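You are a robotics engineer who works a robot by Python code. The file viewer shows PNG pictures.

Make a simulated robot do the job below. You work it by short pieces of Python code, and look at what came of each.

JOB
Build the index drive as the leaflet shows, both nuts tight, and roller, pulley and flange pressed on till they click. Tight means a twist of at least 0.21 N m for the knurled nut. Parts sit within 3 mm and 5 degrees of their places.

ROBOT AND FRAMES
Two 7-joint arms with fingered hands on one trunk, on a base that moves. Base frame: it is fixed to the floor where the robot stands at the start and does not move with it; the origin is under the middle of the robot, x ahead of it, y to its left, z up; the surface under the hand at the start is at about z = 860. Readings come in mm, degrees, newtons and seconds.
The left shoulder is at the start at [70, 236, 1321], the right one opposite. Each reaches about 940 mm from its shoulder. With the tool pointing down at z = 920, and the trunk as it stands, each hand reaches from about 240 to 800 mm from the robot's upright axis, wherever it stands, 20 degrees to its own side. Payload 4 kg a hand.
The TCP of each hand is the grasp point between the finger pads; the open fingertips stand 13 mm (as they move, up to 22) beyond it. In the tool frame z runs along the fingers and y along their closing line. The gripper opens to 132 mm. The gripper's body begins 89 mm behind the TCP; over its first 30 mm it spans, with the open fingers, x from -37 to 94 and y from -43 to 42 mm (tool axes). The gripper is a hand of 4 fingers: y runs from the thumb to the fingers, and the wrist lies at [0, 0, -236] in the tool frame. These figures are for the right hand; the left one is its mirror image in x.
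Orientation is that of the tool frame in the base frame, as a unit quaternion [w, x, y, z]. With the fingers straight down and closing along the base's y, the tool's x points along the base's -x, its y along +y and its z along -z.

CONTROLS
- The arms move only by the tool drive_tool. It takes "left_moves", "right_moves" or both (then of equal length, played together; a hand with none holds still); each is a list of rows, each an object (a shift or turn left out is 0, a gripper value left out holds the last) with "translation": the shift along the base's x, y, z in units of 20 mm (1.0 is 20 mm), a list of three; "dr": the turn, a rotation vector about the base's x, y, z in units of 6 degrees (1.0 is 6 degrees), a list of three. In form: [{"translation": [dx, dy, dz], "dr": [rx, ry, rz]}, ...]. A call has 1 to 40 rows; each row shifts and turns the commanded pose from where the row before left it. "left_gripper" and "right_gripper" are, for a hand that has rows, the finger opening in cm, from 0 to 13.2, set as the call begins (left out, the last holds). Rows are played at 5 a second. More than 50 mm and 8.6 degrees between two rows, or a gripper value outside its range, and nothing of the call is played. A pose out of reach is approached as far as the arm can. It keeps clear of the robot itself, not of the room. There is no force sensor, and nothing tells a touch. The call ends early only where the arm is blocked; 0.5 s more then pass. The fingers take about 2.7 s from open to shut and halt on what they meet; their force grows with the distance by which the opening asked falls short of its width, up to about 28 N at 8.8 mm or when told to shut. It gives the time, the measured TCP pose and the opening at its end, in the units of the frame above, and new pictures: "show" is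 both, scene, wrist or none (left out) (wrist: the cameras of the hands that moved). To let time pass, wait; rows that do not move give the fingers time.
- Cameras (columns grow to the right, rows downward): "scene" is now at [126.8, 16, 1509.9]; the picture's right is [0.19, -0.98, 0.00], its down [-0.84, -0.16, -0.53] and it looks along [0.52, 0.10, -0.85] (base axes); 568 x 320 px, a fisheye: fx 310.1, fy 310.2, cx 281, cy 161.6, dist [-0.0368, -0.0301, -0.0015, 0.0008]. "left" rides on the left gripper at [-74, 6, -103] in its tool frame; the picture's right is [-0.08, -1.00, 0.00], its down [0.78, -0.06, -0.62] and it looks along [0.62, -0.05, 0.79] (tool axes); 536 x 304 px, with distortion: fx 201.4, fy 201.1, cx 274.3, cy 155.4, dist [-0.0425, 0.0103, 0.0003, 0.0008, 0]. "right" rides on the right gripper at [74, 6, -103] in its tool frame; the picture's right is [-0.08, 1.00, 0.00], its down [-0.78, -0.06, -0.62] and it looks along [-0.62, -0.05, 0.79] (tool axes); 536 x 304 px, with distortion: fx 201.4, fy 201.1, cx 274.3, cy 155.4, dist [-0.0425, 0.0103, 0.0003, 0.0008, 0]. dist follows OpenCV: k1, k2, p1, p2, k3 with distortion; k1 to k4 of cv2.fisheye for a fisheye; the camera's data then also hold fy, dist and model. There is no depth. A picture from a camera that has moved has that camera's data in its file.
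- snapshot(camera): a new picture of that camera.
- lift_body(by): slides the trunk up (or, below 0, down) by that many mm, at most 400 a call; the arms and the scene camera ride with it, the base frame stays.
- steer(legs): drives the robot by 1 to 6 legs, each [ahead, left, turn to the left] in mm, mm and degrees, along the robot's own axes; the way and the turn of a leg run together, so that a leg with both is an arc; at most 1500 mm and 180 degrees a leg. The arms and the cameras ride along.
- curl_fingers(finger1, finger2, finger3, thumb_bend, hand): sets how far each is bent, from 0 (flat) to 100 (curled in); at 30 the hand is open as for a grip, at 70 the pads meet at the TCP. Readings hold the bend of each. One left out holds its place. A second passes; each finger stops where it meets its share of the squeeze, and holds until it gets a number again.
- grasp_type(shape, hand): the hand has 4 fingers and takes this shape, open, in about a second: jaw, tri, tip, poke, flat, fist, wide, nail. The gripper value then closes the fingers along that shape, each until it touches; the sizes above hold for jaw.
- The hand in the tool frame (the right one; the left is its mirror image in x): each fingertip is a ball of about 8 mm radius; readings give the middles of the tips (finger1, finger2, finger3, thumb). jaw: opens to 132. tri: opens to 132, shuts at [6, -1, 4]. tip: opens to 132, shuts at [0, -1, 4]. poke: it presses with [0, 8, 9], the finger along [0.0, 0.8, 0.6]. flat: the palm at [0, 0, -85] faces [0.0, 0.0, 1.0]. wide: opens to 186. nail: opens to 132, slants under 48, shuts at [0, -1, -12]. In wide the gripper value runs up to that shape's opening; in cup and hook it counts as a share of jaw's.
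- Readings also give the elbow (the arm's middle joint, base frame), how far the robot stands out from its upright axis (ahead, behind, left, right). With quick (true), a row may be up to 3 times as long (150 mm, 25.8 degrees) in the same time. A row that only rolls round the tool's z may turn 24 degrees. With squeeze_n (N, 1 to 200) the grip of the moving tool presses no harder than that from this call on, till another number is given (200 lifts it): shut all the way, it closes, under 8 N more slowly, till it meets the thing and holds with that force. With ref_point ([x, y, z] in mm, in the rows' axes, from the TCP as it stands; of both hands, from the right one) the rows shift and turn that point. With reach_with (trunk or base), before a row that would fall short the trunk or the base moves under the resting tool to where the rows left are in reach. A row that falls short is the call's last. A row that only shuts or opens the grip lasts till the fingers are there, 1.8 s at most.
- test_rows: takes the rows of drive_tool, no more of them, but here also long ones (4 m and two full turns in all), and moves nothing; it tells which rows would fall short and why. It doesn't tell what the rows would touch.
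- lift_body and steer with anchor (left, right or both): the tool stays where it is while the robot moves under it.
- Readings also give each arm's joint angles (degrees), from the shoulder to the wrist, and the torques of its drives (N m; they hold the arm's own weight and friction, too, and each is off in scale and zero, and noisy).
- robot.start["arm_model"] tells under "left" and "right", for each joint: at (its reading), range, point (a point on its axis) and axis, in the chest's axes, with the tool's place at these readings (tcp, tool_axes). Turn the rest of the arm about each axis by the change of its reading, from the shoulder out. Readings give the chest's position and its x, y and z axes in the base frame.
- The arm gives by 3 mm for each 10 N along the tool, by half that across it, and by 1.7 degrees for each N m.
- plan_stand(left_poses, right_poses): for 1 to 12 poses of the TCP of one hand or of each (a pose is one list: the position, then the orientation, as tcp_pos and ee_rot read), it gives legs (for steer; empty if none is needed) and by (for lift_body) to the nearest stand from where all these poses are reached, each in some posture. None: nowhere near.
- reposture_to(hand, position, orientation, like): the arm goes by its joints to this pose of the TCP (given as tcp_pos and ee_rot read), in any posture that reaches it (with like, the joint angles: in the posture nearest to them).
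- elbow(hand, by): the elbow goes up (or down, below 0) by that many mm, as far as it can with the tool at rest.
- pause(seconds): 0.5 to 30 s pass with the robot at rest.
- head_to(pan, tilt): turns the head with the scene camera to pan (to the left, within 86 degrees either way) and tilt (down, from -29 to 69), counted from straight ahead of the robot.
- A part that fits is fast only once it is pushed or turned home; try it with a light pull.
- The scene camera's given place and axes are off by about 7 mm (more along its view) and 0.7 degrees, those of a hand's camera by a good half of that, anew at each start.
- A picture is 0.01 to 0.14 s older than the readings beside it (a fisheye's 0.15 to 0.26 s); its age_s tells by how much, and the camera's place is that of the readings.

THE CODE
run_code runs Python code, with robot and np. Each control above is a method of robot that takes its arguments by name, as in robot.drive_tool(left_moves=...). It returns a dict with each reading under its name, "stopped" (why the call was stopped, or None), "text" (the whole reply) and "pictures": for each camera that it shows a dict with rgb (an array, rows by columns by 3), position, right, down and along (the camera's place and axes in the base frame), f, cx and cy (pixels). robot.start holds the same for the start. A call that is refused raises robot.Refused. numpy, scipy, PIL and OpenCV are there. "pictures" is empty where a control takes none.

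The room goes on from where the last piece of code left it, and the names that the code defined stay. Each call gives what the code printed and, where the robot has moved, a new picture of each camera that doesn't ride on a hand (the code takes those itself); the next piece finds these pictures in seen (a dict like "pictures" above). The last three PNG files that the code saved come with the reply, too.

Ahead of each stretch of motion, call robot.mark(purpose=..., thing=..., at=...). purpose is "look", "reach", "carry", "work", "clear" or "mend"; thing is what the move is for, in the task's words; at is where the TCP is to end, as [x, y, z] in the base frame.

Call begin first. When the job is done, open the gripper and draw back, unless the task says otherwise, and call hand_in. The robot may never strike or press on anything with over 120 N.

Request:
begin()

```text
The code runs in /workdir/runs/start0.
time: 0.0
left_tcp_pos: [475.7, 480.2, 1226.8]
left_ee_rot: [0.0, 0.0, 1.0, 0.001]
left_grip_width: 131.6
left_shape: jaw
left_bend: [30.0, 30.0, 30.0, 30.0]
left_fingertips: [[-22.8, 74.9, 5.3], [0.4, 74.1, 4.7], [22.9, 73.6, 4.3], [0.5, -75.8, 3.6]]
left_joint angles: [-13.8, 144.8, 1.0, 98.1, -58.8, 48.8, -149.7]
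left_joint torques: [10.83, 14.82, 7.03, -8.5, -0.12, -0.1, 0.15]
left_elbow: [165.6, 435.9, 1589.1]
right_tcp_pos: [485.4, 6.7, 1173.7]
right_ee_rot: [-0.001, -0.001, 1.0, -0.001]
right_grip_width: 132.2
right_shape: jaw
right_bend: [30.0, 30.0, 30.0, 30.0]
right_fingertips: [[22.7, 74.3, 5.0], [-0.1, 73.1, 4.4], [-23.3, 73.7, 5.0], [0.1, -75.1, 4.3]]
right_joint angles: [120.5, 9.8, -99.2, 94.8, -83.7, 29.5, 84.2]
right_joint torques: [16.89, 3.01, 7.32, -4.77, 0.31, -0.35, 0.07]
right_elbow: [370.8, -263.6, 1492.9]
trunk travel left (down, up): [-800.0, 140.0]
robot x, y, heading: [-2.9, 1.8, -0.2]
stands out: [576.0, 288.0, 562.0, 323.0]
chest position: [4.0, 1.2, 1320.2]
chest axes: [[1.0, 0.0, -0.0033], [0.0, 1.0, -0.0015], [0.0033, 0.0015, 1.0]]
head pan, tilt: [10.8, 58.1]
at 0 s; pictures: scene
```

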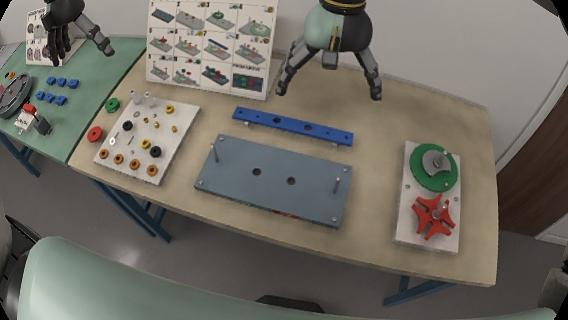

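```python
import numpy as np, cv2, pickle
from PIL import Image
print(robot.start.keys())
print(robot.start['arm_model'])
def save(p,name,s=2,crop=None):
    im=p['rgb'] if isinstance(p,dict) else p
    im=np.asarray(im).astype(np.uint8)
    if crop: im=im[crop[1]:crop[3],crop[0]:crop[2]]
    im=cv2.resize(im,None,fx=s,fy=s,interpolation=cv2.INTER_CUBIC)
    Image.fromarray(im).save(name)
r=robot.snapshot(camera='scene'); S0=r['pictures']['scene']
print({k:v for k,v in S0.items() if k!='rgb'})
L0=robot.snapshot(camera='left')['pictures']['left']
R0=robot.snapshot(camera='right')['pictures']['right']
print({k:v for k,v in L0.items() if k!='rgb'})
print({k:v for k,v in R0.items() if k!='rgb'})
save(S0,'s0.png',3);save(L0,'l0.png',3);save(R0,'r0.png',3)
```

```text
dict_keys(['stopped', 'text', 'time', 'left_tcp_pos', 'left_ee_rot', 'left_grip_width', 'left_shape', 'left_bend', 'left_fingertips', 'left_joint angles', 'left_joint torques', 'left_elbow', 'right_tcp_pos', 'right_ee_rot', 'right_grip_width', 'right_shape', 'right_bend', 'right_fingertips', 'right_joint angles', 'right_joint torques', 'right_elbow', 'trunk travel left (down, up)', 'robot x, y, heading', 'stands out', 'chest position', 'chest axes', 'head pan, tilt', 'pictures', 'arm_model'])
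{'left': {'at': [-13.84, 144.83, 1.02, 98.13, -58.81, 48.77, -149.65], 'range': [[-66.0, 170.0], [-23.0, 147.0], [-147.0, 147.0], [2.0, 144.0], [-84.0, 84.0], [-115.0, 115.0], [-172.0, 172.0]], 'point': [[65.6, 160.3, 0.7], [65.6, 233.5, 0.8], [85.7, 293.4, 83.7], [163.2, 432.7, 270.0], [436.1, 423.8, 199.5], [466.2, 474.9, 148.1], [466.5, 475.0, 93.1]], 'axis': [[0.0, -1.0, -0.0015], [0.9718, 0.0004, -0.236], [-0.1929, -0.5748, -0.7952], [-0.1186, 0.8182, -0.5626], [-0.3287, -0.567, -0.7553], [-0.8629, 0.5053, -0.0038], [-0.0057, -0.0022, 1.0]], 'slides': [False, False, False, False, False, False, False], 'tcp': [467.5, 475.4, -88.3], 'tool_axes': [[-1.0, 0.0002, -0.0057], [0.0001, 1.0, 0.0022], [0.0057, 0.0022, -1.0]]}, 'right': {'at': [120.48, 9.77, -99.23, 94.82, -83.68, 29.45, 84.25], 'range': [[-66.0, 170.0], [-23.0, 147.0], [-147.0, 147.0], [2.0, 144.0], [-84.0, 84.0], [-115.0, 115.0], [-172.0, 172.0]], 'point': [[65.7, -164.2, 0.3], [65.7, -237.5, 0.1], [154.0, -255.3, 52.5], [367.2, -266.2, 173.1], [437.4, 6.6, 162.6], [476.2, 2.9, 94.4], [476.5, 3.0, 39.4]], 'axis': [[0.0, -1.0, -0.0015], [0.5101, 0.0013, -0.8601], [0.8476, -0.1705, 0.5025], [-0.4801, 0.1568, 0.8631], [0.8636, -0.0882, 0.4964], [0.1002, 0.995, 0.0024], [0.0056, 0.0018, -1.0]], 'slides': [False, False, False, False, False, False, False], 'tcp': [477.5, 3.3, -141.9], 'tool_axes': [[-1.0, 0.0, -0.0056], [0.0, 1.0, 0.0018], [0.0056, 0.0018, -1.0]]}}
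{'position': array([ 126.8,   16. , 1509.9]), 'right': array([ 1.868e-01, -9.824e-01,  9.000e-04]), 'down': array([-0.8354, -0.1593, -0.5261]), 'along': array([ 0.517 ,  0.0975, -0.8504]), 'f': 310.1, 'cx': 281.0, 'cy': 161.6, 'fy': 310.2, 'dist': array([-0.0368, -0.0301, -0.0015,  0.0008]), 'model': 'fisheye', 'age_s': 0.205}
{'position': array([ 550.9,  484.4, 1330.7]), 'right': array([ 7.69e-02, -9.97e-01,  2.00e-04]), 'down': array([-0.7844, -0.0604,  0.6173]), 'along': array([-0.6155, -0.0477, -0.7867]), 'f': 201.4, 'cx': 274.3, 'cy': 155.4, 'fy': 201.1, 'dist': array([-0.0425,  0.0103,  0.0003,  0.0008,  0.    ]), 'model': 'radial', 'age_s': 0.033}
{'position': array([ 411. ,   13. , 1278.8]), 'right': array([7.74e-02, 9.97e-01, 1.00e-04]), 'down': array([ 0.7862, -0.0611,  0.6151]), 'along': array([ 0.6132, -0.0476, -0.7885]), 'f': 201.4, 'cx': 274.3, 'cy': 155.4, 'fy': 201.1, 'dist': array([-0.0425,  0.0103,  0.0003,  0.0008,  0.    ]), 'model': 'radial', 'age_s': 0.053}
at 0 s; pictures: s0.png, l0.png, r0.png
```

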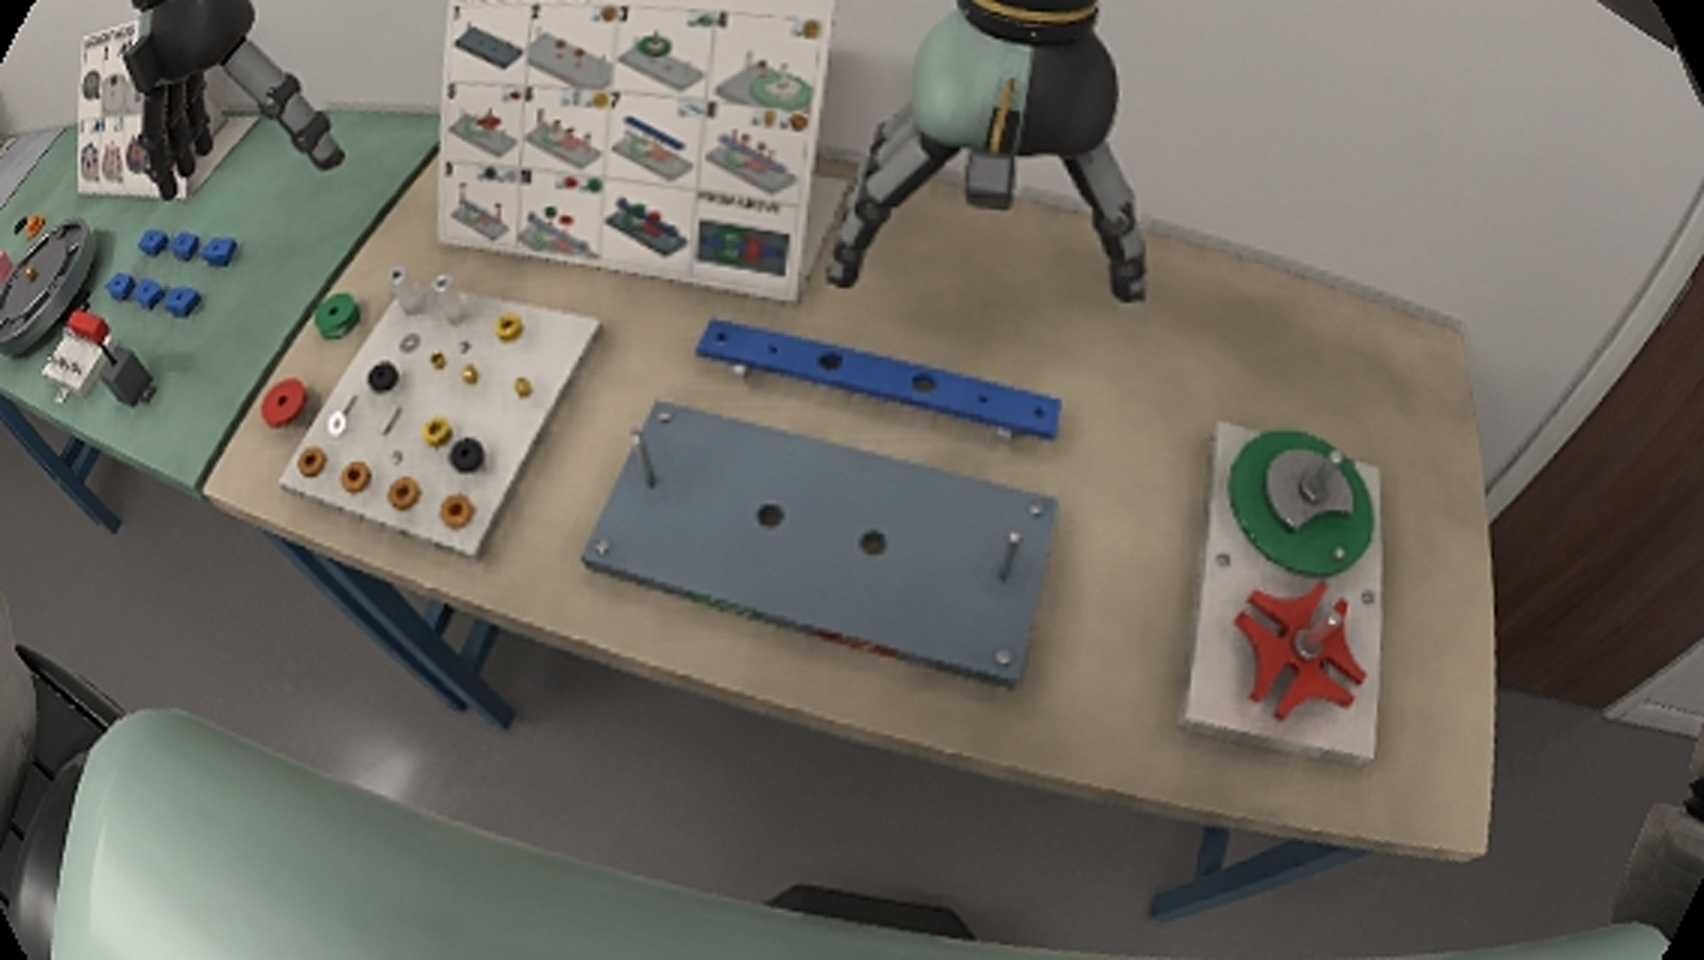

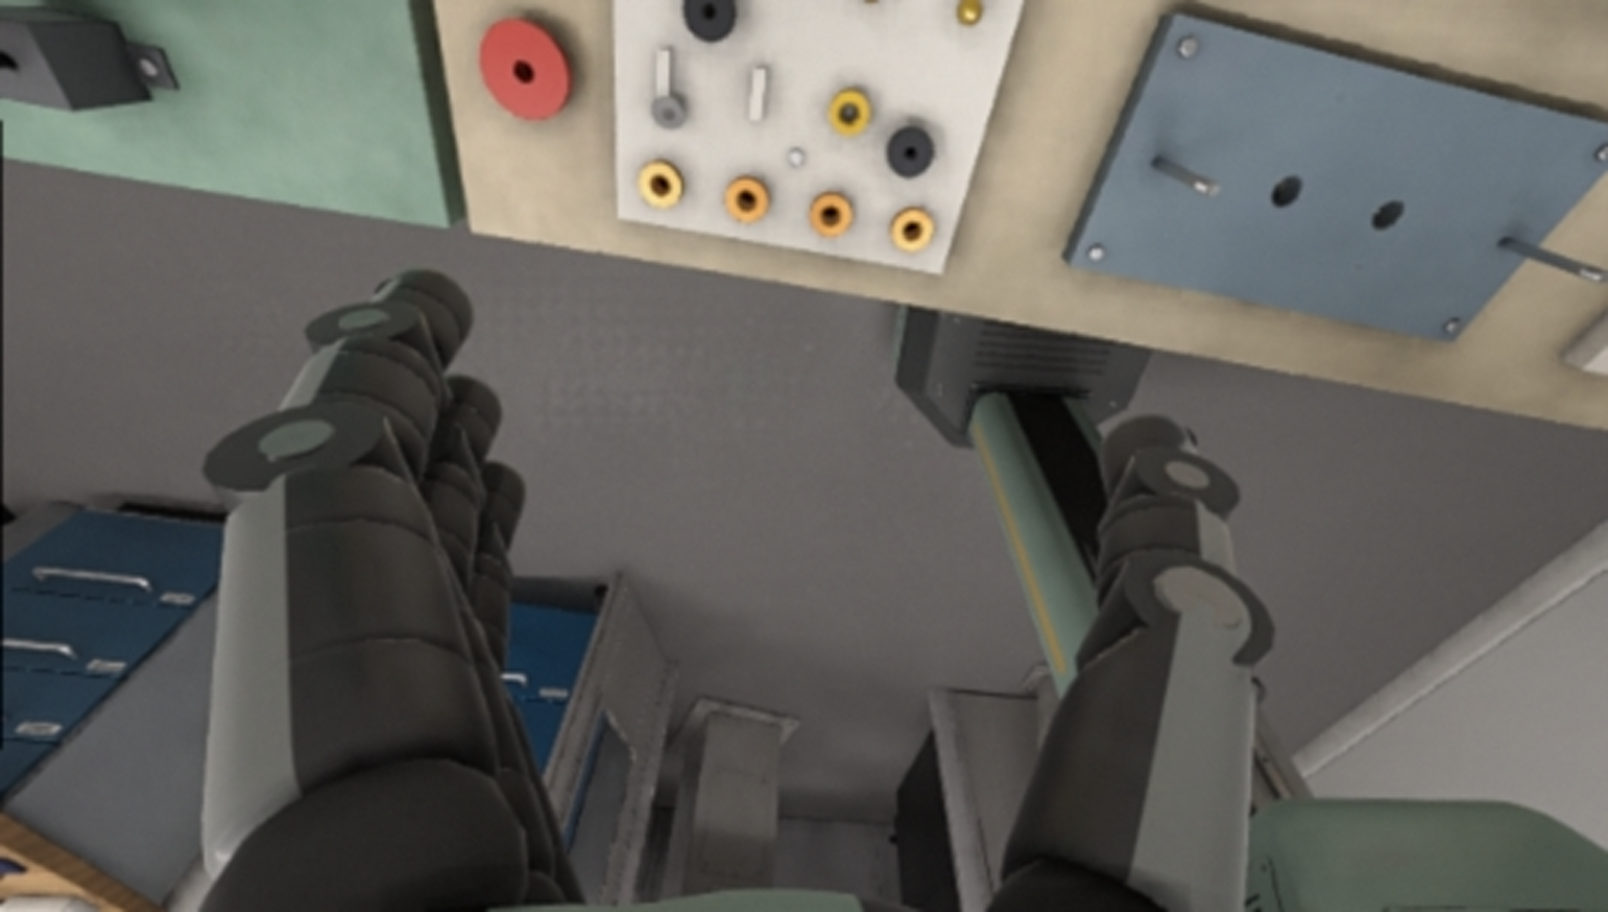

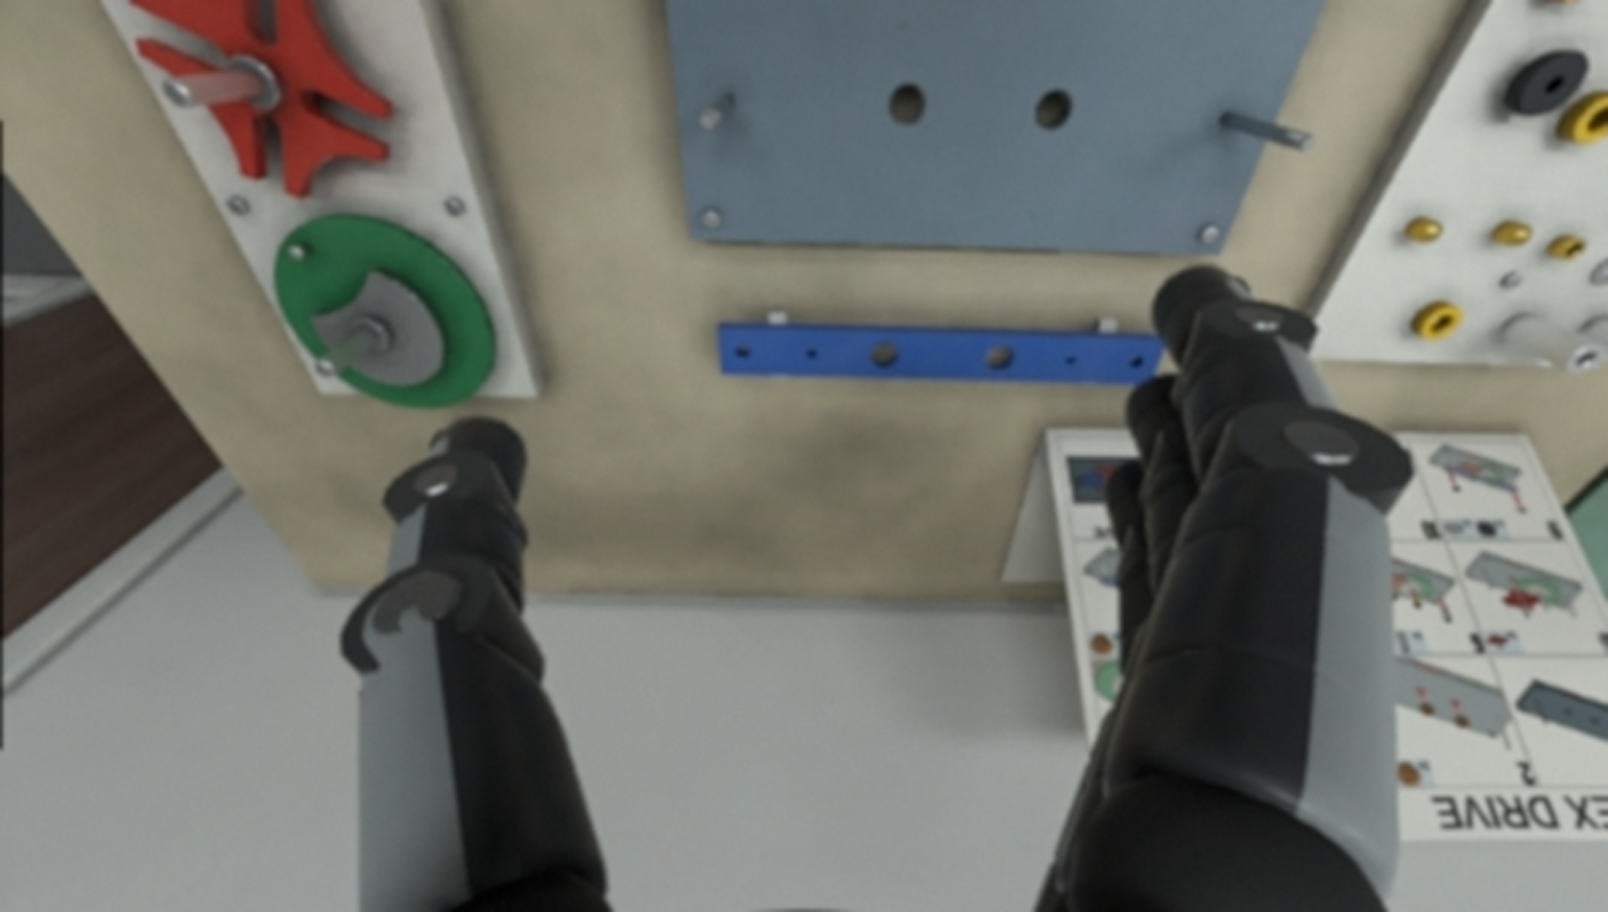

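```python
import time
from scipy.spatial.transform import Rotation as Rot
from scipy.optimize import least_squares
np.set_printoptions(precision=2,suppress=True,linewidth=150)
def KK(p): return np.array([[p['f'],0,p['cx']],[0,p.get('fy',p['f']),p['cy']],[0,0,1.]])
def CR(p):
    M=np.array([p['right'],p['down'],p['along']],float).T
    u,s,vt=np.linalg.svd(M); return u@vt
def ray(p,uv):
    uv=np.array(uv,float).reshape(-1,1,2)
    if p['model']=='fisheye': n=cv2.fisheye.undistortPoints(uv,KK(p),np.array(p['dist'],float))
    else: n=cv2.undistortPointsIter(uv,KK(p),np.array(p['dist'],float),None,None,(3,100,1e-9))
    n=n.reshape(-1,2); d=np.c_[n,np.ones(len(n))]@CR(p).T
    return d/np.linalg.norm(d,axis=1,keepdims=True)
def onz(p,uv,z):
    d=ray(p,uv); o=np.array(p['position'],float)
    t=(z-o[2])/d[:,2]; P=o+d*t[:,None]
    return P[0] if np.ndim(uv)==1 else P
def proj(p,P):
    one=np.ndim(P)==1
    P=np.array(P,float).reshape(-1,3); c=(P-np.array(p['position']))@CR(p)
    if p['model']=='fisheye':
        r=np.hypot(c[:,0],c[:,1]); th=np.arctan2(r,c[:,2]); k=p['dist']
        td=th*(1+k[0]*th**2+k[1]*th**4+k[2]*th**6+k[3]*th**8)
        x=c[:,0]/np.maximum(r,1e-9)*td; y=c[:,1]/np.maximum(r,1e-9)*td
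    else:
        k1,k2,p1,p2,k3=p['dist']; a=c[:,0]/c[:,2]; b=c[:,1]/c[:,2]; r2=a*a+b*b
        g=1+k1*r2+k2*r2**2+k3*r2**3
        x=a*g+2*p1*a*b+p2*(r2+2*a*a); y=b*g+p1*(r2+2*b*b)+2*p2*a*b
    uv=np.c_[p['f']*x+p['cx'],p.get('fy',p['f'])*y+p['cy']]
    return uv[0] if one else uv
def tri(obs):
    A=np.zeros((3,3));b=np.zeros(3)
    for p,uv in obs:
        d=ray(p,uv)[0];o=np.array(p['position']);M=np.eye(3)-np.outer(d,d);A+=M;b+=M@o
    X=np.linalg.solve(A,b)
    return X,[np.round(proj(p,X)-np.array(uv),1) for p,uv in obs]
def u3(x,y,s=3): return ((x+.5)/s-.5,(y+.5)/s-.5)
for n,o in {'hole1':[(S0,u3(770,515)),(L0,u3(1286,190)),(R0,u3(1053,108))],
 'hole2':[(S0,u3(873,542)),(L0,u3(1388,213)),(R0,u3(906,103))],
 'studL_base':[(S0,u3(652,484)),(L0,u3(1158,163)),(R0,u3(1226,120))],
 'studL_top':[(S0,u3(636,434)),(L0,u3(1212,187)),(R0,u3(1302,140))],
 'studR_base':[(S0,u3(1004,577)),(L0,u3(1505,243)),(R0,u3(727,99))],
 'studR_top':[(S0,u3(1014,538)),(L0,u3(1597,275)),(R0,u3(709,119))],
 'leafBR':[(S0,u3(797,299)),(R0,u3(1047,429))],
 'leafBL':[(S0,u3(439,243)),(R0,u3(1525,435))],
 'leaf2':[(S0,u3(608,13)),(R0,u3(1409,773))],
 'red':[(S0,u3(283,402)),(L0,u3(524,71))],
 'bush1':[(S0,u3(311,460)),(L0,u3(661,185))],
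 'bush4':[(S0,u3(457,511)),(L0,u3(912,230))],
 'black':[(S0,u3(467,453)),(L0,u3(910,151)),(R0,u3(1553,84))],
 'barL':[(S0,u3(721,337)),(R0,u3(1137,360))],
 'barR':[(S0,u3(1039,412)),(R0,u3(742,352))],
 'greenTop':[(S0,u3(1336,458)),(R0,u3(324,369))],
 'redTop':[(S0,u3(1334,621)),(R0,u3(177,92))],
 'greenPin':[(S0,u3(1339,553)),(R0,u3(297,251))],
 }.items(): print(n,*tri(o))
save(S0,'s0l.png',10,(140,0,290,105))
```

```text
hole1 [472.18 142.83 874.17] [array([-1. ,  1.1]), array([0.6, 0.4]), array([-0.6,  2.2])]
hole2 [463.78  57.55 874.19] [array([-0.4,  1.2]), array([0.4, 0.6]), array([0.2, 2.3])]
studL_base [482.23 244.95 876.97] [array([-1.2,  0.4]), array([ 0.8, -0.1]), array([-1.1,  0.8])]
studL_top [482.14 244.55 948.26] [array([-1.2,  0.5]), array([0.5, 0.5]), array([-1.8,  1.7])]
studR_base [452.09 -46.39 875.77] [array([-0.4,  0.9]), array([0.5, 0.3]), array([0.2, 1.5])]
studR_top [451.76 -45.64 942.99] [array([ 0.7, -0. ]), array([-0.5,  0.4]), array([0.9, 0.4])]
leafBR [684.33 164.   897.67] [array([0.2, 0.3]), array([0.3, 0.3])]
leafBL [733.98 577.75 876.81] [array([-0. , -0.2]), array([-0.1, -0.2])]
leaf2 [ 851.07  379.51 1093.81] [array([-0.1,  0.2]), array([-0. ,  0.3])]
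red [505.75 672.81 869.7 ] [array([-1.3,  0.3]), array([ 1.7, -1.6])]
bush1 [442.98 587.19 878.88] [array([-1.3,  0.4]), array([ 1.5, -1.4])]
bush4 [424.12 407.02 876.07] [array([-1.2,  0.6]), array([ 1.3, -1.1])]
black [475.65 418.25 886.2 ] [array([-2.1,  0.4]), array([1.3, 0.2]), array([-3.6,  2.1])]
barL [629.64 220.35 896.17] [array([0.1, 0.2]), array([0.2, 0.2])]
barR [603.14 -59.86 893.71] [array([-0.,  0.]), array([-0.,  0.])]
greenTop [ 557.47 -299.64  963.93] [array([ 0.1, -0.1]), array([ 0.1, -0.1])]
redTop [ 414.41 -285.72  962.46] [array([ 0.3, -0.2]), array([ 0.4, -0.4])]
greenPin [ 502.43 -321.9   911.33] [array([-0.2,  0.2]), array([-0.2,  0.2])]
at 0 s; pictures: s0l.png
```

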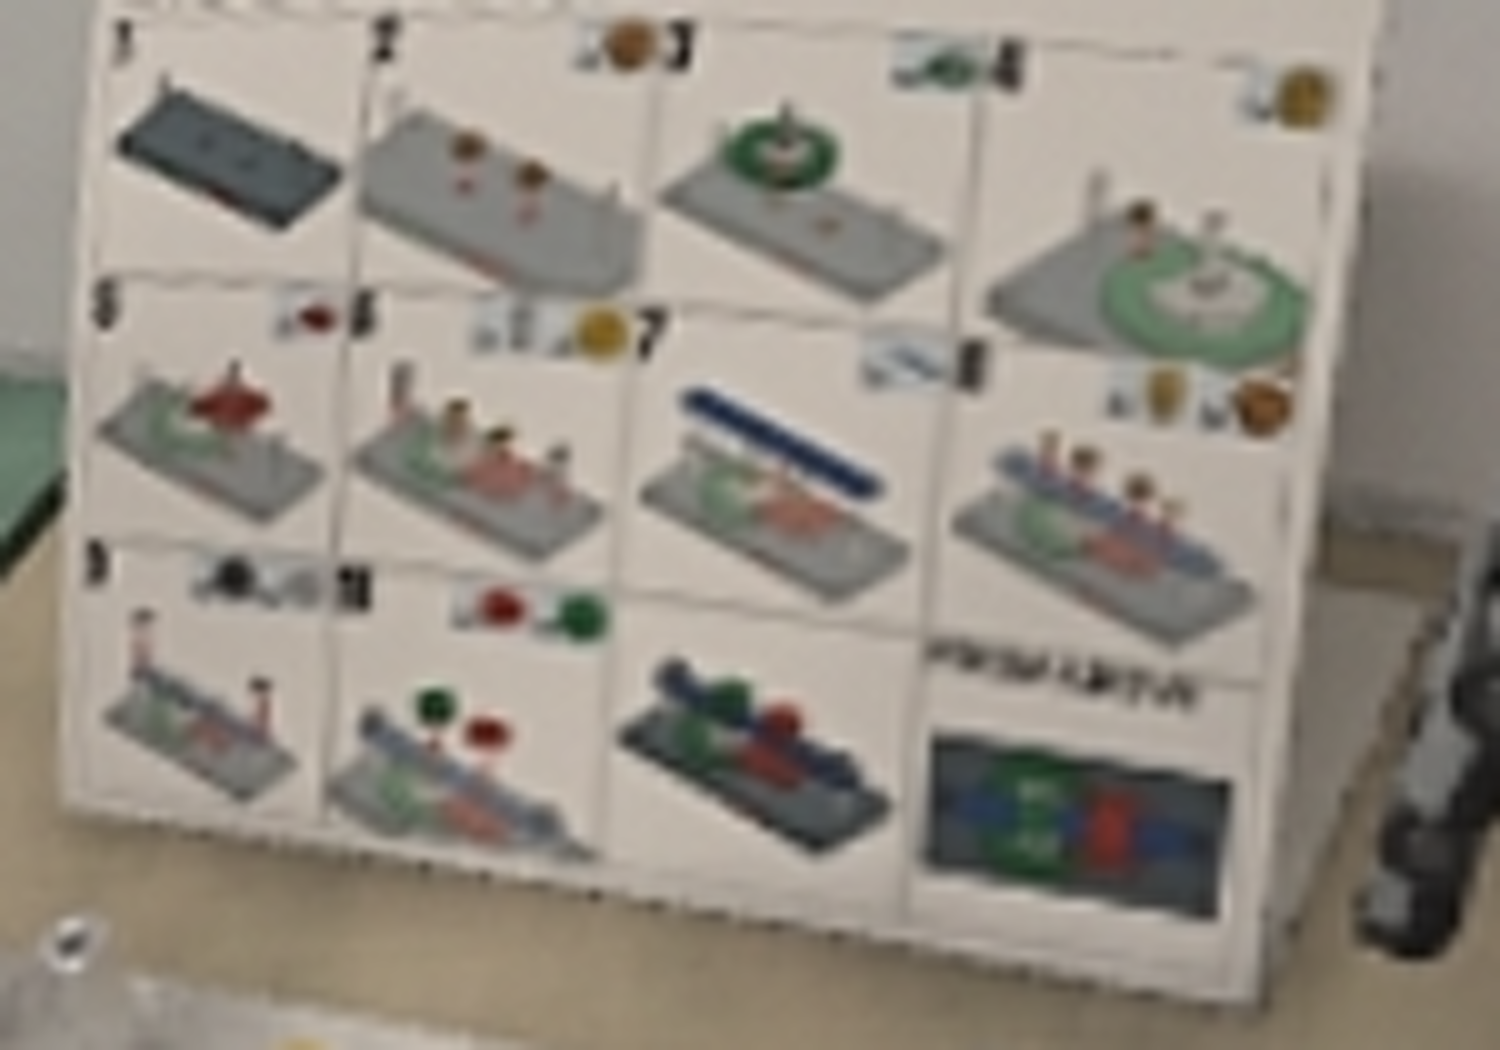

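```python
def q2R(q): return Rot.from_quat([q[1],q[2],q[3],q[0]]).as_matrix()
def R2q(R):
    q=Rot.from_matrix(R).as_quat(); return [float(q[3]),float(q[0]),float(q[1]),float(q[2])]
RD=np.diag([-1.,1,-1])
def Rz(a): return Rot.from_euler('z',a,degrees=True).as_matrix()
def Ry(a): return Rot.from_euler('y',a,degrees=True).as_matrix()
def Rx(a): return Rot.from_euler('x',a,degrees=True).as_matrix()
def Rdown(yaw): return Rz(yaw)@RD
AM=robot.start['arm_model']
def fk(hand,q,st=None,full=False):
    st=st or ST
    m=AM[hand]; R=np.eye(3); t=np.zeros(3); pts=[]
    for i in range(7):
        a=np.array(m['axis'][i]);a=a/np.linalg.norm(a);p=np.array(m['point'][i])
        pts.append(R@p+t)
        Ri=Rot.from_rotvec(a*np.radians(q[i]-m['at'][i])).as_matrix()
        t=t+R@(p-Ri@p); R=R@Ri
    C=np.array(st['chest axes']).T; c=np.array(st['chest position'])
    P=c+C@(R@np.array(m['tcp'])+t); RR=C@R@np.array(m['tool_axes']).T
    if full: return P,RR,[c+C@p for p in pts]
    return P,RR
ST=robot.start
print(fk('left',ST['left_joint angles'],full=True))
def rows_to(p0,R0,p1,R1,n):
    d=(np.array(p1,float)-p0)/n/20; rv=np.degrees(Rot.from_matrix(R1@R0.T).as_rotvec())/n/6
    return [{'translation':list(map(float,d)),'dr':list(map(float,rv))} for _ in range(n)]
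for sgn in (1,-1):
    rows=[{'translation':[0,0,0],'dr':[0,0,sgn*20/6]} for _ in range(9)]
    print(robot.test_rows(left_moves=rows)['text'])
```

```text
(array([ 471.27,  476.57, 1229.87]), array([[-1.,  0.,  0.],
       [ 0.,  1., -0.],
       [-0., -0., -1.]]), [array([  69.6 ,  161.5 , 1320.44]), array([  69.6 ,  234.7 , 1320.43]), array([  89.91,  294.77, 1403.16]), array([ 167.88,  434.46, 1588.97]), array([ 440.62,  425.62, 1517.84]), array([ 470.57,  476.64, 1466.27]), array([ 470.73,  476.61, 1411.27])])
every row is in reach
left fingertips at the last pose, as now bent (base frame): [[451.0, 404.0, 1224.0], [474.0, 404.0, 1224.0], [497.0, 404.0, 1224.0], [474.0, 554.0, 1225.0]]
left hand would fall short: row 2, 3, 4, 5, 6, 7, 8, 9 (row 2: joint 2, 7 at its end (1 is at the shoulder); short by 2.0 mm and 15.0 degrees; another posture of the arm reaches the last pose; with reach_with the robot looks for a place from which the rows are in reach)
left fingertips at the last pose, as now bent (base frame): [[451.0, 404.0, 1224.0], [474.0, 404.0, 1224.0], [497.0, 404.0, 1224.0], [474.0, 554.0, 1225.0]]
at 0 s; pictures: scene
```

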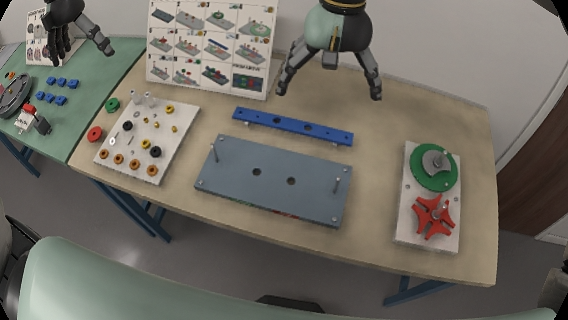

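```python
pts={'tubeA_top':((397,274),935),'tubeB_top':((442,283),935),'tubeA_bot':((412,303),872),'tubeB_bot':((455,313),872),'washA':((409,342),872),'washB':((337,422),872),'ringA':((509,325),882),'ringB':((436,430),882),'nutA':((383,375),886),'nutB':((467,453),886),
'br1':((437,359),880),'br2':((470,373),882),'br3':((522,386),882),'b1':((311,460),880),'b2':((355,476),880),'b3':((403,492),880),'b4':((457,511),880),'red':((283,400),880),'green':((337,312),885),
'leafBR':((797,299),860),'leafBL':((439,243),860),'tableFL':((205,494),860),'tableFR':((1486,850),860),'tableBR':((1463,322),860)}
for k,(uv,z) in pts.items(): print(k,onz(S0,u3(*uv),z))
print(onz(R0,u3(1047,429),860),onz(R0,u3(1525,435),860))
def pose(p,yaw): return [float(v) for v in p]+R2q(Rdown(yaw))
print(robot.plan_stand(left_poses=[pose([620,690,885],174),pose([655,600,930],174),pose([505,673,880],174),pose([452,-46,960],174),pose([424,407,880],174)],right_poses=[pose([557,-300,940],0),pose([414,-286,940],0),pose([616,80,890],0),pose([472,143,940],0)])['text'])
```

```text
tubeA_top [632.34 552.99 935.  ]
tubeB_top [625.29 493.98 935.  ]
tubeA_bot [649.14 569.25 872.  ]
tubeB_bot [641.5  509.93 872.  ]
washA [598.7  545.48 872.  ]
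washB [494.14 580.88 872.  ]
ringA [625.7  435.32 882.  ]
ringB [497.8  457.12 882.  ]
nutA [545.81 543.26 886.  ]
nutB [477.87 412.77 886.  ]
br1 [576.64 495.87 880.  ]
br2 [564.21 450.76 882.  ]
br3 [557.82 391.57 882.  ]
b1 [444.37 582.   880.  ]
b2 [437.58 521.81 880.  ]
b3 [431.85 462.87 880.  ]
b4 [424.64 401.96 880.  ]
red [503.71 658.98 880.  ]
green [617.49 649.55 885.  ]
leafBR [719.56 173.81 860.  ]
leafBL [749.3  592.16 860.  ]
tableFL [391.4  722.76 860.  ]
tableFR [ 268.32 -509.45  860.  ]
tableBR [ 881.7  -584.11  860.  ]
[710.49 178.11 860.  ] [748.22 602.11 860.  ]
legs: [[75.0, 150.0, 0.0]]
by: -100.0
at 0 s; pictures: scene
```

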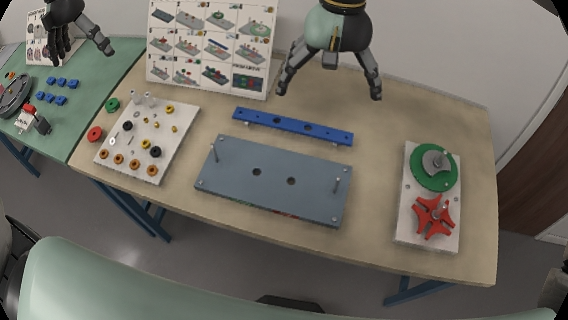

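```python
def ik(hand,P,R,q0,st,reg=0.02):
    rg=np.array(AM[hand]['range']); mid=rg.mean(1); half=(rg[:,1]-rg[:,0])/2
    def f(q):
        p,r=fk(hand,q,st)
        return np.r_[p-P,np.degrees(Rot.from_matrix(r@R.T).as_rotvec())*3,reg*30*((q-mid)/half)**3*np.array([1,1,1,1,1,1,0.])]
    s=least_squares(f,np.clip(q0,rg[:,0]+.1,rg[:,1]-.1),bounds=(rg[:,0]-np.array([0,0,0,0,0,0,400]),rg[:,1]+np.array([0,0,0,0,0,0,400])))
    return s.x,np.linalg.norm(s.fun[:6])
def stand(x,y,z,h=0): return {'chest axes':Rz(h).T.tolist(),'chest position':[x,y,z]}
TL={'pulley':[617,655,885],'tube':[645,565,930],'flange':[504,662,880],'b4':[424,404,880],'studR':[452,-46,975],'studL':[482,245,975],'h2':[464,58,880],'h2hi':[464,58,1030]}
TR={'green':[557,-300,940],'red':[414,-286,940],'bar':[616,80,890],'h1':[472,143,990],'studR':[452,-46,975]}
for s in [(75,150,1220),(50,170,1220),(50,170,1150),(50,170,1320)]:
    print(s)
    for k,p in TL.items():
        q,e=ik('left',np.array(p),Rdown(174),np.array([40,70,20,90,0,50,0.]),stand(*s)); print('  L',k,q.round(0),round(e,1),fk('left',q,stand(*s),True)[2][3].round(0))
    for k,p in TR.items():
        q,e=ik('right',np.array(p),Rdown(0),np.array([80,30,-60,90,-40,50,0.]),stand(*s)); print('  R',k,q.round(0),round(e,1),fk('right',q,stand(*s),True)[2][3].round(0))
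```

```text
(75, 150, 1220)
  L pulley [-55. 133.  18.  82. -48.  29.  25.] 0.0 [ 358.  629. 1339.]
  L tube [-54. 139.  28.  86. -55.  29.  33.] 0.0 [ 376.  599. 1360.]
  L flange [-34. 120.   3. 104. -52.  16.  24.] 0.0 [ 263.  683. 1350.]
  L b4 [-51. 134.  33. 139. -53.  -1.  74.] 0.0 [ 355.  619. 1363.]
  L studR [-66. 147.  69. 132. -31.   3.  96.] 175.3 [ 426.  548. 1337.]
  L studL [-66. 147.  75. 127. -73.  15.  88.] 12.6 [ 425.  547. 1340.]
  L h2 [ 108.   -6. -113.  103.  -62.   12.  102.] 0.0 [ 469.  316. 1317.]
  L h2hi [-66. 147.  82. 129. -52.  13.  98.] 102.5 [ 424.  546. 1343.]
  R green [ 124.   65. -130.  100.  -79.   12.   31.] 0.0 [ 291. -392. 1297.]
  R red [ -5. 121. -11. 131. -58.  13.  43.] 0.0 [ 185. -388. 1391.]
  R bar [ 108.   14. -121.   92.  -63.   17.   77.] 0.0 [ 472. -144. 1312.]
  R h1 [ 125.   11. -112.  118.  -60.   24.  107.] 0.0 [ 430. -124. 1412.]
  R studR [ 128.   43. -121.  136.  -69.   17.   89.] 0.0 [ 365. -305. 1376.]
(50, 170, 1220)
  L pulley [-59. 137.  21.  78. -48.  31.  27.] 0.0 [ 353.  632. 1334.]
  L tube [-58. 143.  31.  81. -56.  31.  34.] 0.0 [ 372.  599. 1353.]
  L flange [-40. 123.   9. 102. -51.  18.  27.] 0.0 [ 264.  691. 1351.]
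  L b4 [-54. 138.  38. 134. -54.   2.  75.] 0.0 [ 350.  621. 1360.]
  L studR [107. -23. -96.  72. -83.  19.  89.] 1.0 [ 410.  239. 1308.]
  L studL [-66. 147.  74. 123. -70.  14.  85.] 24.7 [ 400.  567. 1339.]
  L h2 [ 107.   -9. -113.   95.  -62.   15.   98.] 0.0 [ 442.  319. 1309.]
  L h2hi [-66. 147.  79. 126. -49.  12.  95.] 115.4 [ 399.  567. 1342.]
  R green [ 122.   62. -130.   92.  -78.   14.   26.] 0.0 [ 283. -363. 1301.]
  R red [ -9. 121.  -8. 125. -57.  15.  40.] 0.0 [ 174. -367. 1389.]
  R bar [ 107.   15. -122.   87.  -64.   18.   72.] 0.0 [ 448. -129. 1307.]
  R h1 [ 125.   13. -115.  116.  -61.   24.  101.] 0.0 [ 405. -120. 1408.]
  R studR [ 128.   45. -123.  131.  -70.   17.   82.] 0.0 [ 334. -294. 1370.]
(50, 170, 1150)
  L pulley [-50. 138.  21.  79. -55.  35.  24.] 0.0 [ 336.  630. 1298.]
  L tube [-50. 145.  30.  80. -61.  37.  31.] 0.0 [ 357.  592. 1318.]
  L flange [-29. 126.   6. 104. -57.  24.  26.] 0.0 [ 241.  684. 1317.]
  L b4 [-43. 136.  40. 137. -58.  13.  77.] 0.0 [ 312.  629. 1330.]
  L studR [-66. 147.  78. 128. -35.   8.  98.] 177.8 [ 399.  567. 1271.]
  L studL [-66. 147.  87. 120. -82.  22.  84.] 21.6 [ 398.  566. 1276.]
  L h2 [-66. 147.  66. 128. -38.   5.  91.] 127.8 [ 401.  568. 1265.]
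  L h2hi [-64. 147.  88. 124. -55.  19.  98.] 112.6 [ 393.  566. 1286.]
  R green [ 135.   58. -139.   91.  -81.   22.   25.] 0.0 [ 275. -351. 1277.]
  R red [ -0. 127.  -7. 125. -62.  25.  39.] 0.0 [ 148. -348. 1354.]
  R bar [ 117.   14. -123.   89.  -64.   27.   73.] 0.0 [ 429. -127. 1291.]
  R h1 [ 134.   14. -113.  114.  -62.   35.  100.] 0.0 [ 370. -125. 1381.]
  R studR [ 139.   44. -123.  130.  -72.   29.   81.] 0.0 [ 302. -291. 1342.]
(50, 170, 1320)
  L pulley [-66. 147.   1.  80. -15.  28.  46.] 10.4 [ 395.  592. 1412.]
  L tube [-66. 147.  22.  80. -37.  28.  42.] 2.8 [ 399.  583. 1416.]
  L flange [  83.   72. -105.   91.  -69.   -3.   13.] 0.0 [ 249.  725. 1297.]
  L b4 [  90.   51. -117.  125.  -67.  -15.   65.] 0.0 [ 358.  654. 1306.]
  L studR [ 89. -23. -96.  68. -84.   1.  85.] 2.6 [ 423.  239. 1315.]
  L studL [-66. 147.  54. 124. -49.   3.  81.] 43.9 [ 402.  571. 1429.]
  L h2 [  90.  -10. -115.   86.  -65.    2.   90.] 0.0 [ 453.  315. 1310.]
  L h2hi [-66. 147.  63. 129. -35.   3.  89.] 132.7 [ 401.  569. 1434.]
  R green [ 100.   64. -117.   88.  -72.    5.   24.] 0.0 [ 295. -366. 1338.]
  R red [ 79.  86. -92. 118. -79.  -6.  31.] 0.0 [ 169. -412. 1309.]
  R bar [  93.   14. -118.   79.  -64.    8.   66.] 0.0 [ 460. -126. 1322.]
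  R h1 [ 111.   12. -117.  113.  -61.   10.   99.] 0.0 [ 444. -110. 1431.]
  R studR [ 110.   45. -122.  128.  -68.    1.   79.] 0.0 [ 370. -294. 1395.]
at 0 s; pictures: none, as the robot has not moved
```

```python
TL['studRhi']=[452,-46,1040];TL['ringA']=[626,435,880];TL['studL']=[482,245,1030]
for s in [(60,100,1220,-6),(50,80,1250,-6),(60,100,1170,-6)]:
    print(s)
    for k,p in TL.items():
        q,e=ik('left',np.array(p),Rdown(174),np.array([110,30,-110,100,-60,10,60.]),stand(*s)); print('  L',k,q.round(0),round(e,1),fk('left',q,stand(*s),True)[2][3].round(0))
    for k,p in TR.items():
        q,e=ik('right',np.array(p),Rdown(0),np.array([110,30,-110,100,-60,10,60.]),stand(*s)); print('  R',k,q.round(0),round(e,1),fk('right',q,stand(*s),True)[2][3].round(0))
```

```text
(60, 100, 1220, -6)
  L pulley [ 107.   67. -122.   66.  -77.   13.   -1.] 0.0 [ 340.  616. 1252.]
  L tube [ 116.   59. -130.   76.  -77.   17.   14.] 0.0 [ 364.  591. 1292.]
  L flange [ 131.   89. -137.   91.  -84.    1.    2.] 0.0 [ 223.  666. 1224.]
  L b4 [ 109.   77. -118.  138.  -81.   -4.   59.] 0.0 [ 287.  645. 1242.]
  L studR [ 122.   -6. -111.  101.  -60.   27.  108.] 0.0 [ 437.  227. 1392.]
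  L studL [ 135.   41. -121.  130.  -69.   26.   85.] 0.0 [ 378.  508. 1411.]
  L h2 [ 109.    8. -117.  113.  -61.    9.  103.] 0.0 [ 483.  310. 1324.]
  L h2hi [ 130.   11. -112.  115.  -61.   30.  105.] 0.0 [ 423.  335. 1437.]
  L studRhi [ 130.   -5. -109.  100.  -60.   36.  108.] 0.0 [ 409.  238. 1437.]
  L ringA [ 108.   55. -123.   93.  -72.   10.   37.] 0.0 [ 390.  572. 1275.]
  R green [ 119.   48. -128.   97.  -72.   17.   39.] 0.0 [ 301. -408. 1325.]
  R red [ 127.   68. -128.  128.  -80.    9.   51.] 0.0 [ 201. -468. 1297.]
  R bar [ 105.   -4. -120.   74.  -64.   23.   73.] 0.0 [ 440. -130. 1299.]
  R h1 [ 124.   -4. -111.  103.  -60.   28.  102.] 0.0 [ 396. -122. 1405.]
  R studR [ 125.   26. -117.  126.  -63.   19.   91.] 0.0 [ 360. -298. 1394.]
(50, 80, 1250, -6)
  L pulley [  99.   64. -119.   57.  -74.   15.   -6.] 0.0 [ 347.  585. 1263.]
  L tube [ 109.   59. -126.   69.  -75.   16.    9.] 0.0 [ 365.  567. 1301.]
  L flange [ 81.  87. -91.  83. -80.   1.  -3.] 0.0 [ 227.  643. 1243.]
  L b4 [  97.   80. -111.  132.  -79.   -8.   52.] 0.0 [ 267.  630. 1252.]
  L studR [ 118.   -4. -112.  102.  -60.   22.  107.] 0.0 [ 443.  221. 1401.]
  L studL [ 131.   44. -123.  129.  -70.   21.   81.] 0.0 [ 374.  502. 1418.]
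  L h2 [ 105.   11. -118.  112.  -61.    5.   99.] 0.0 [ 480.  308. 1326.]
  L h2hi [ 127.   14. -114.  117.  -61.   25.  102.] 0.0 [ 427.  329. 1447.]
  L studRhi [ 127.   -2. -111.  103.  -60.   31.  107.] 0.0 [ 417.  231. 1449.]
  L ringA [ 102.   56. -120.   88.  -71.    8.   32.] 0.0 [ 383.  553. 1282.]
  R green [ 113.   46. -126.   96.  -70.   14.   41.] 0.0 [ 311. -419. 1336.]
  R red [ 119.   64. -125.  127.  -76.    5.   54.] 0.0 [ 219. -480. 1319.]
  R bar [ 100.   -8. -119.   66.  -65.   22.   70.] 0.0 [ 434. -125. 1297.]
  R h1 [ 119.   -8. -111.   98.  -61.   26.  101.] 0.0 [ 399. -120. 1408.]
  R studR [ 120.   22. -118.  122.  -62.   15.   92.] 0.0 [ 374. -297. 1404.]
(60, 100, 1170, -6)
  L pulley [ 118.   66. -130.   67.  -81.   16.   -1.] 0.0 [ 336.  614. 1231.]
  L tube [ 126.   57. -136.   76.  -80.   22.   13.] 0.0 [ 359.  584. 1274.]
  L flange [-13. 120. -18.  99. -54.  24.  15.] 0.0 [ 247.  622. 1326.]
  L b4 [ 127.   77. -126.  140.  -84.    6.   62.] 0.0 [ 279.  646. 1221.]
  L studR [ 128.   -5. -109.  100.  -60.   34.  108.] 0.0 [ 416.  235. 1377.]
  L studL [ 143.   40. -121.  128.  -71.   35.   83.] 0.0 [ 353.  507. 1388.]
  L h2 [ 117.    9. -115.  115.  -60.   16.  105.] 0.0 [ 466.  317. 1317.]
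  L h2hi [ 136.   12. -110.  114.  -61.   38.  103.] 0.0 [ 398.  341. 1415.]
  L studRhi [ 137.   -4. -108.   98.  -60.   43.  107.] 0.0 [ 385.  244. 1415.]
  L ringA [ 118.   54. -128.   95.  -74.   15.   38.] 0.0 [ 382.  570. 1259.]
  R green [ 127.   46. -132.   97.  -74.   23.   39.] 0.0 [ 292. -400. 1309.]
  R red [ 139.   66. -131.  129.  -82.   17.   51.] 0.0 [ 190. -462. 1278.]
  R bar [ 112.   -4. -121.   77.  -64.   29.   75.] 0.0 [ 428. -129. 1288.]
  R h1 [ 131.   -3. -109.  102.  -60.   35.  102.] 0.0 [ 372. -125. 1388.]
  R studR [ 132.   27. -116.  125.  -64.   27.   91.] 0.0 [ 335. -299. 1375.]
at 0 s; pictures: none, as the robot has not moved
```

```python
PICS=[]
def keep(r,tag=None):
    global ST
    if 'left_tcp_pos' in r and 'chest position' in r: ST=r
    out={}
    for c,p in r.get('pictures',{}).items():
        p=dict(p); p['cam']=c; p['tag']=tag; p['id']=len(PICS)
        if c in('left','right'):
            p['tcp']=np.array(ST[c+'_tcp_pos']); p['R']=q2R(ST[c+'_ee_rot'])
        PICS.append(p); out[c]=p
    return out
def snap(c,tag=None):
    r=robot.snapshot(camera=c); return keep(r,tag)[c]
r=robot.snapshot(camera='left'); print(r.keys()); print(r['text'])
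S0=snap('scene','start');L0=snap('left','start');R0=snap('right','start')
robot.mark(purpose='reach',thing='stand from which all parts of the index drive are in reach',at=[580,528,1167])
r=robot.steer(legs=[[55,100,-6]]); keep(r); print(r['text'])
r=robot.lift_body(by=-60); keep(r); print(r['text'])
S1=snap('scene','stand');L1=snap('left','stand');R1=snap('right','stand')
save(S1,'s1.png',3);save(L1,'l1.png',3);save(R1,'r1.png',3)
```

```text
dict_keys(['stopped', 'text', 'taken', 'pictures'])
taken
time: 1.8
left_tcp_pos: [581.1, 526.4, 1225.9]
left_ee_rot: [-0.002, 0.051, 0.999, -0.001]
left_grip_width: 131.6
left_shape: jaw
left_bend: [30.0, 30.0, 30.0, 30.0]
left_fingertips: [[-22.8, 74.9, 5.3], [0.4, 74.1, 4.7], [22.9, 73.6, 4.3], [0.5, -75.8, 3.6]]
left_joint angles: [-13.7, 144.8, 1.0, 98.3, -58.9, 48.8, -149.6]
left_joint torques: [11.35, 15.86, 7.42, -8.16, -0.18, -0.18, 0.13]
left_elbow: [269.8, 513.4, 1591.3]
right_tcp_pos: [543.8, 57.0, 1174.2]
right_ee_rot: [-0.002, 0.05, 0.999, -0.002]
right_grip_width: 132.2
right_shape: jaw
right_bend: [30.0, 30.0, 30.0, 30.0]
right_fingertips: [[22.7, 74.3, 5.0], [-0.1, 73.1, 4.4], [-23.3, 73.7, 5.0], [0.1, -75.1, 4.3]]
right_joint angles: [120.5, 9.8, -99.2, 94.9, -83.8, 29.5, 84.3]
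right_joint torques: [17.45, 3.53, 7.68, -4.71, 0.24, -0.45, 0.08]
right_elbow: [408.1, -201.8, 1493.2]
trunk travel left (down, up): [-800.0, 140.0]
robot x, y, heading: [59.7, 97.8, -5.9]
stands out: [576.0, 288.0, 563.0, 321.0]
chest position: [65.9, 101.0, 1320.7]
chest axes: [[0.9949, -0.1004, -0.0042], [0.1003, 0.9949, -0.0028], [0.0044, 0.0023, 1.0]]
head pan, tilt: [10.8, 58.1]
time: 3.1
left_tcp_pos: [580.4, 528.0, 1167.6]
left_ee_rot: [-0.001, 0.051, 0.999, 0.0]
left_grip_width: 131.6
left_shape: jaw
left_bend: [30.0, 30.0, 30.0, 30.0]
left_fingertips: [[-22.8, 74.9, 5.3], [0.4, 74.1, 4.7], [22.9, 73.6, 4.3], [0.5, -75.8, 3.6]]
left_joint angles: [-13.8, 144.8, 1.0, 98.0, -59.0, 48.9, -149.9]
left_joint torques: [10.29, 14.32, 7.25, -8.39, -0.03, -0.18, 0.14]
left_elbow: [271.1, 513.0, 1531.1]
right_tcp_pos: [543.3, 55.5, 1114.9]
right_ee_rot: [-0.001, 0.05, 0.999, -0.001]
right_grip_width: 132.2
right_shape: jaw
right_bend: [30.0, 30.0, 30.0, 30.0]
right_fingertips: [[22.7, 74.3, 5.0], [-0.1, 73.1, 4.4], [-23.3, 73.7, 5.0], [0.1, -75.1, 4.3]]
right_joint angles: [120.6, 9.7, -99.3, 94.7, -83.7, 29.6, 84.1]
right_joint torques: [16.89, 3.37, 7.09, -4.97, 0.35, -0.43, -0.01]
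right_elbow: [403.2, -198.9, 1433.5]
trunk travel left (down, up): [-740.0, 200.0]
robot x, y, heading: [59.5, 97.5, -5.9]
stands out: [575.0, 288.0, 563.0, 323.0]
chest position: [64.3, 97.9, 1259.3]
chest axes: [[0.9949, -0.1006, -0.003], [0.1006, 0.9949, -0.0015], [0.0031, 0.0012, 1.0]]
head pan, tilt: [10.8, 58.1]
at 3 s; pictures: scene, s1.png, l1.png, r1.png
```

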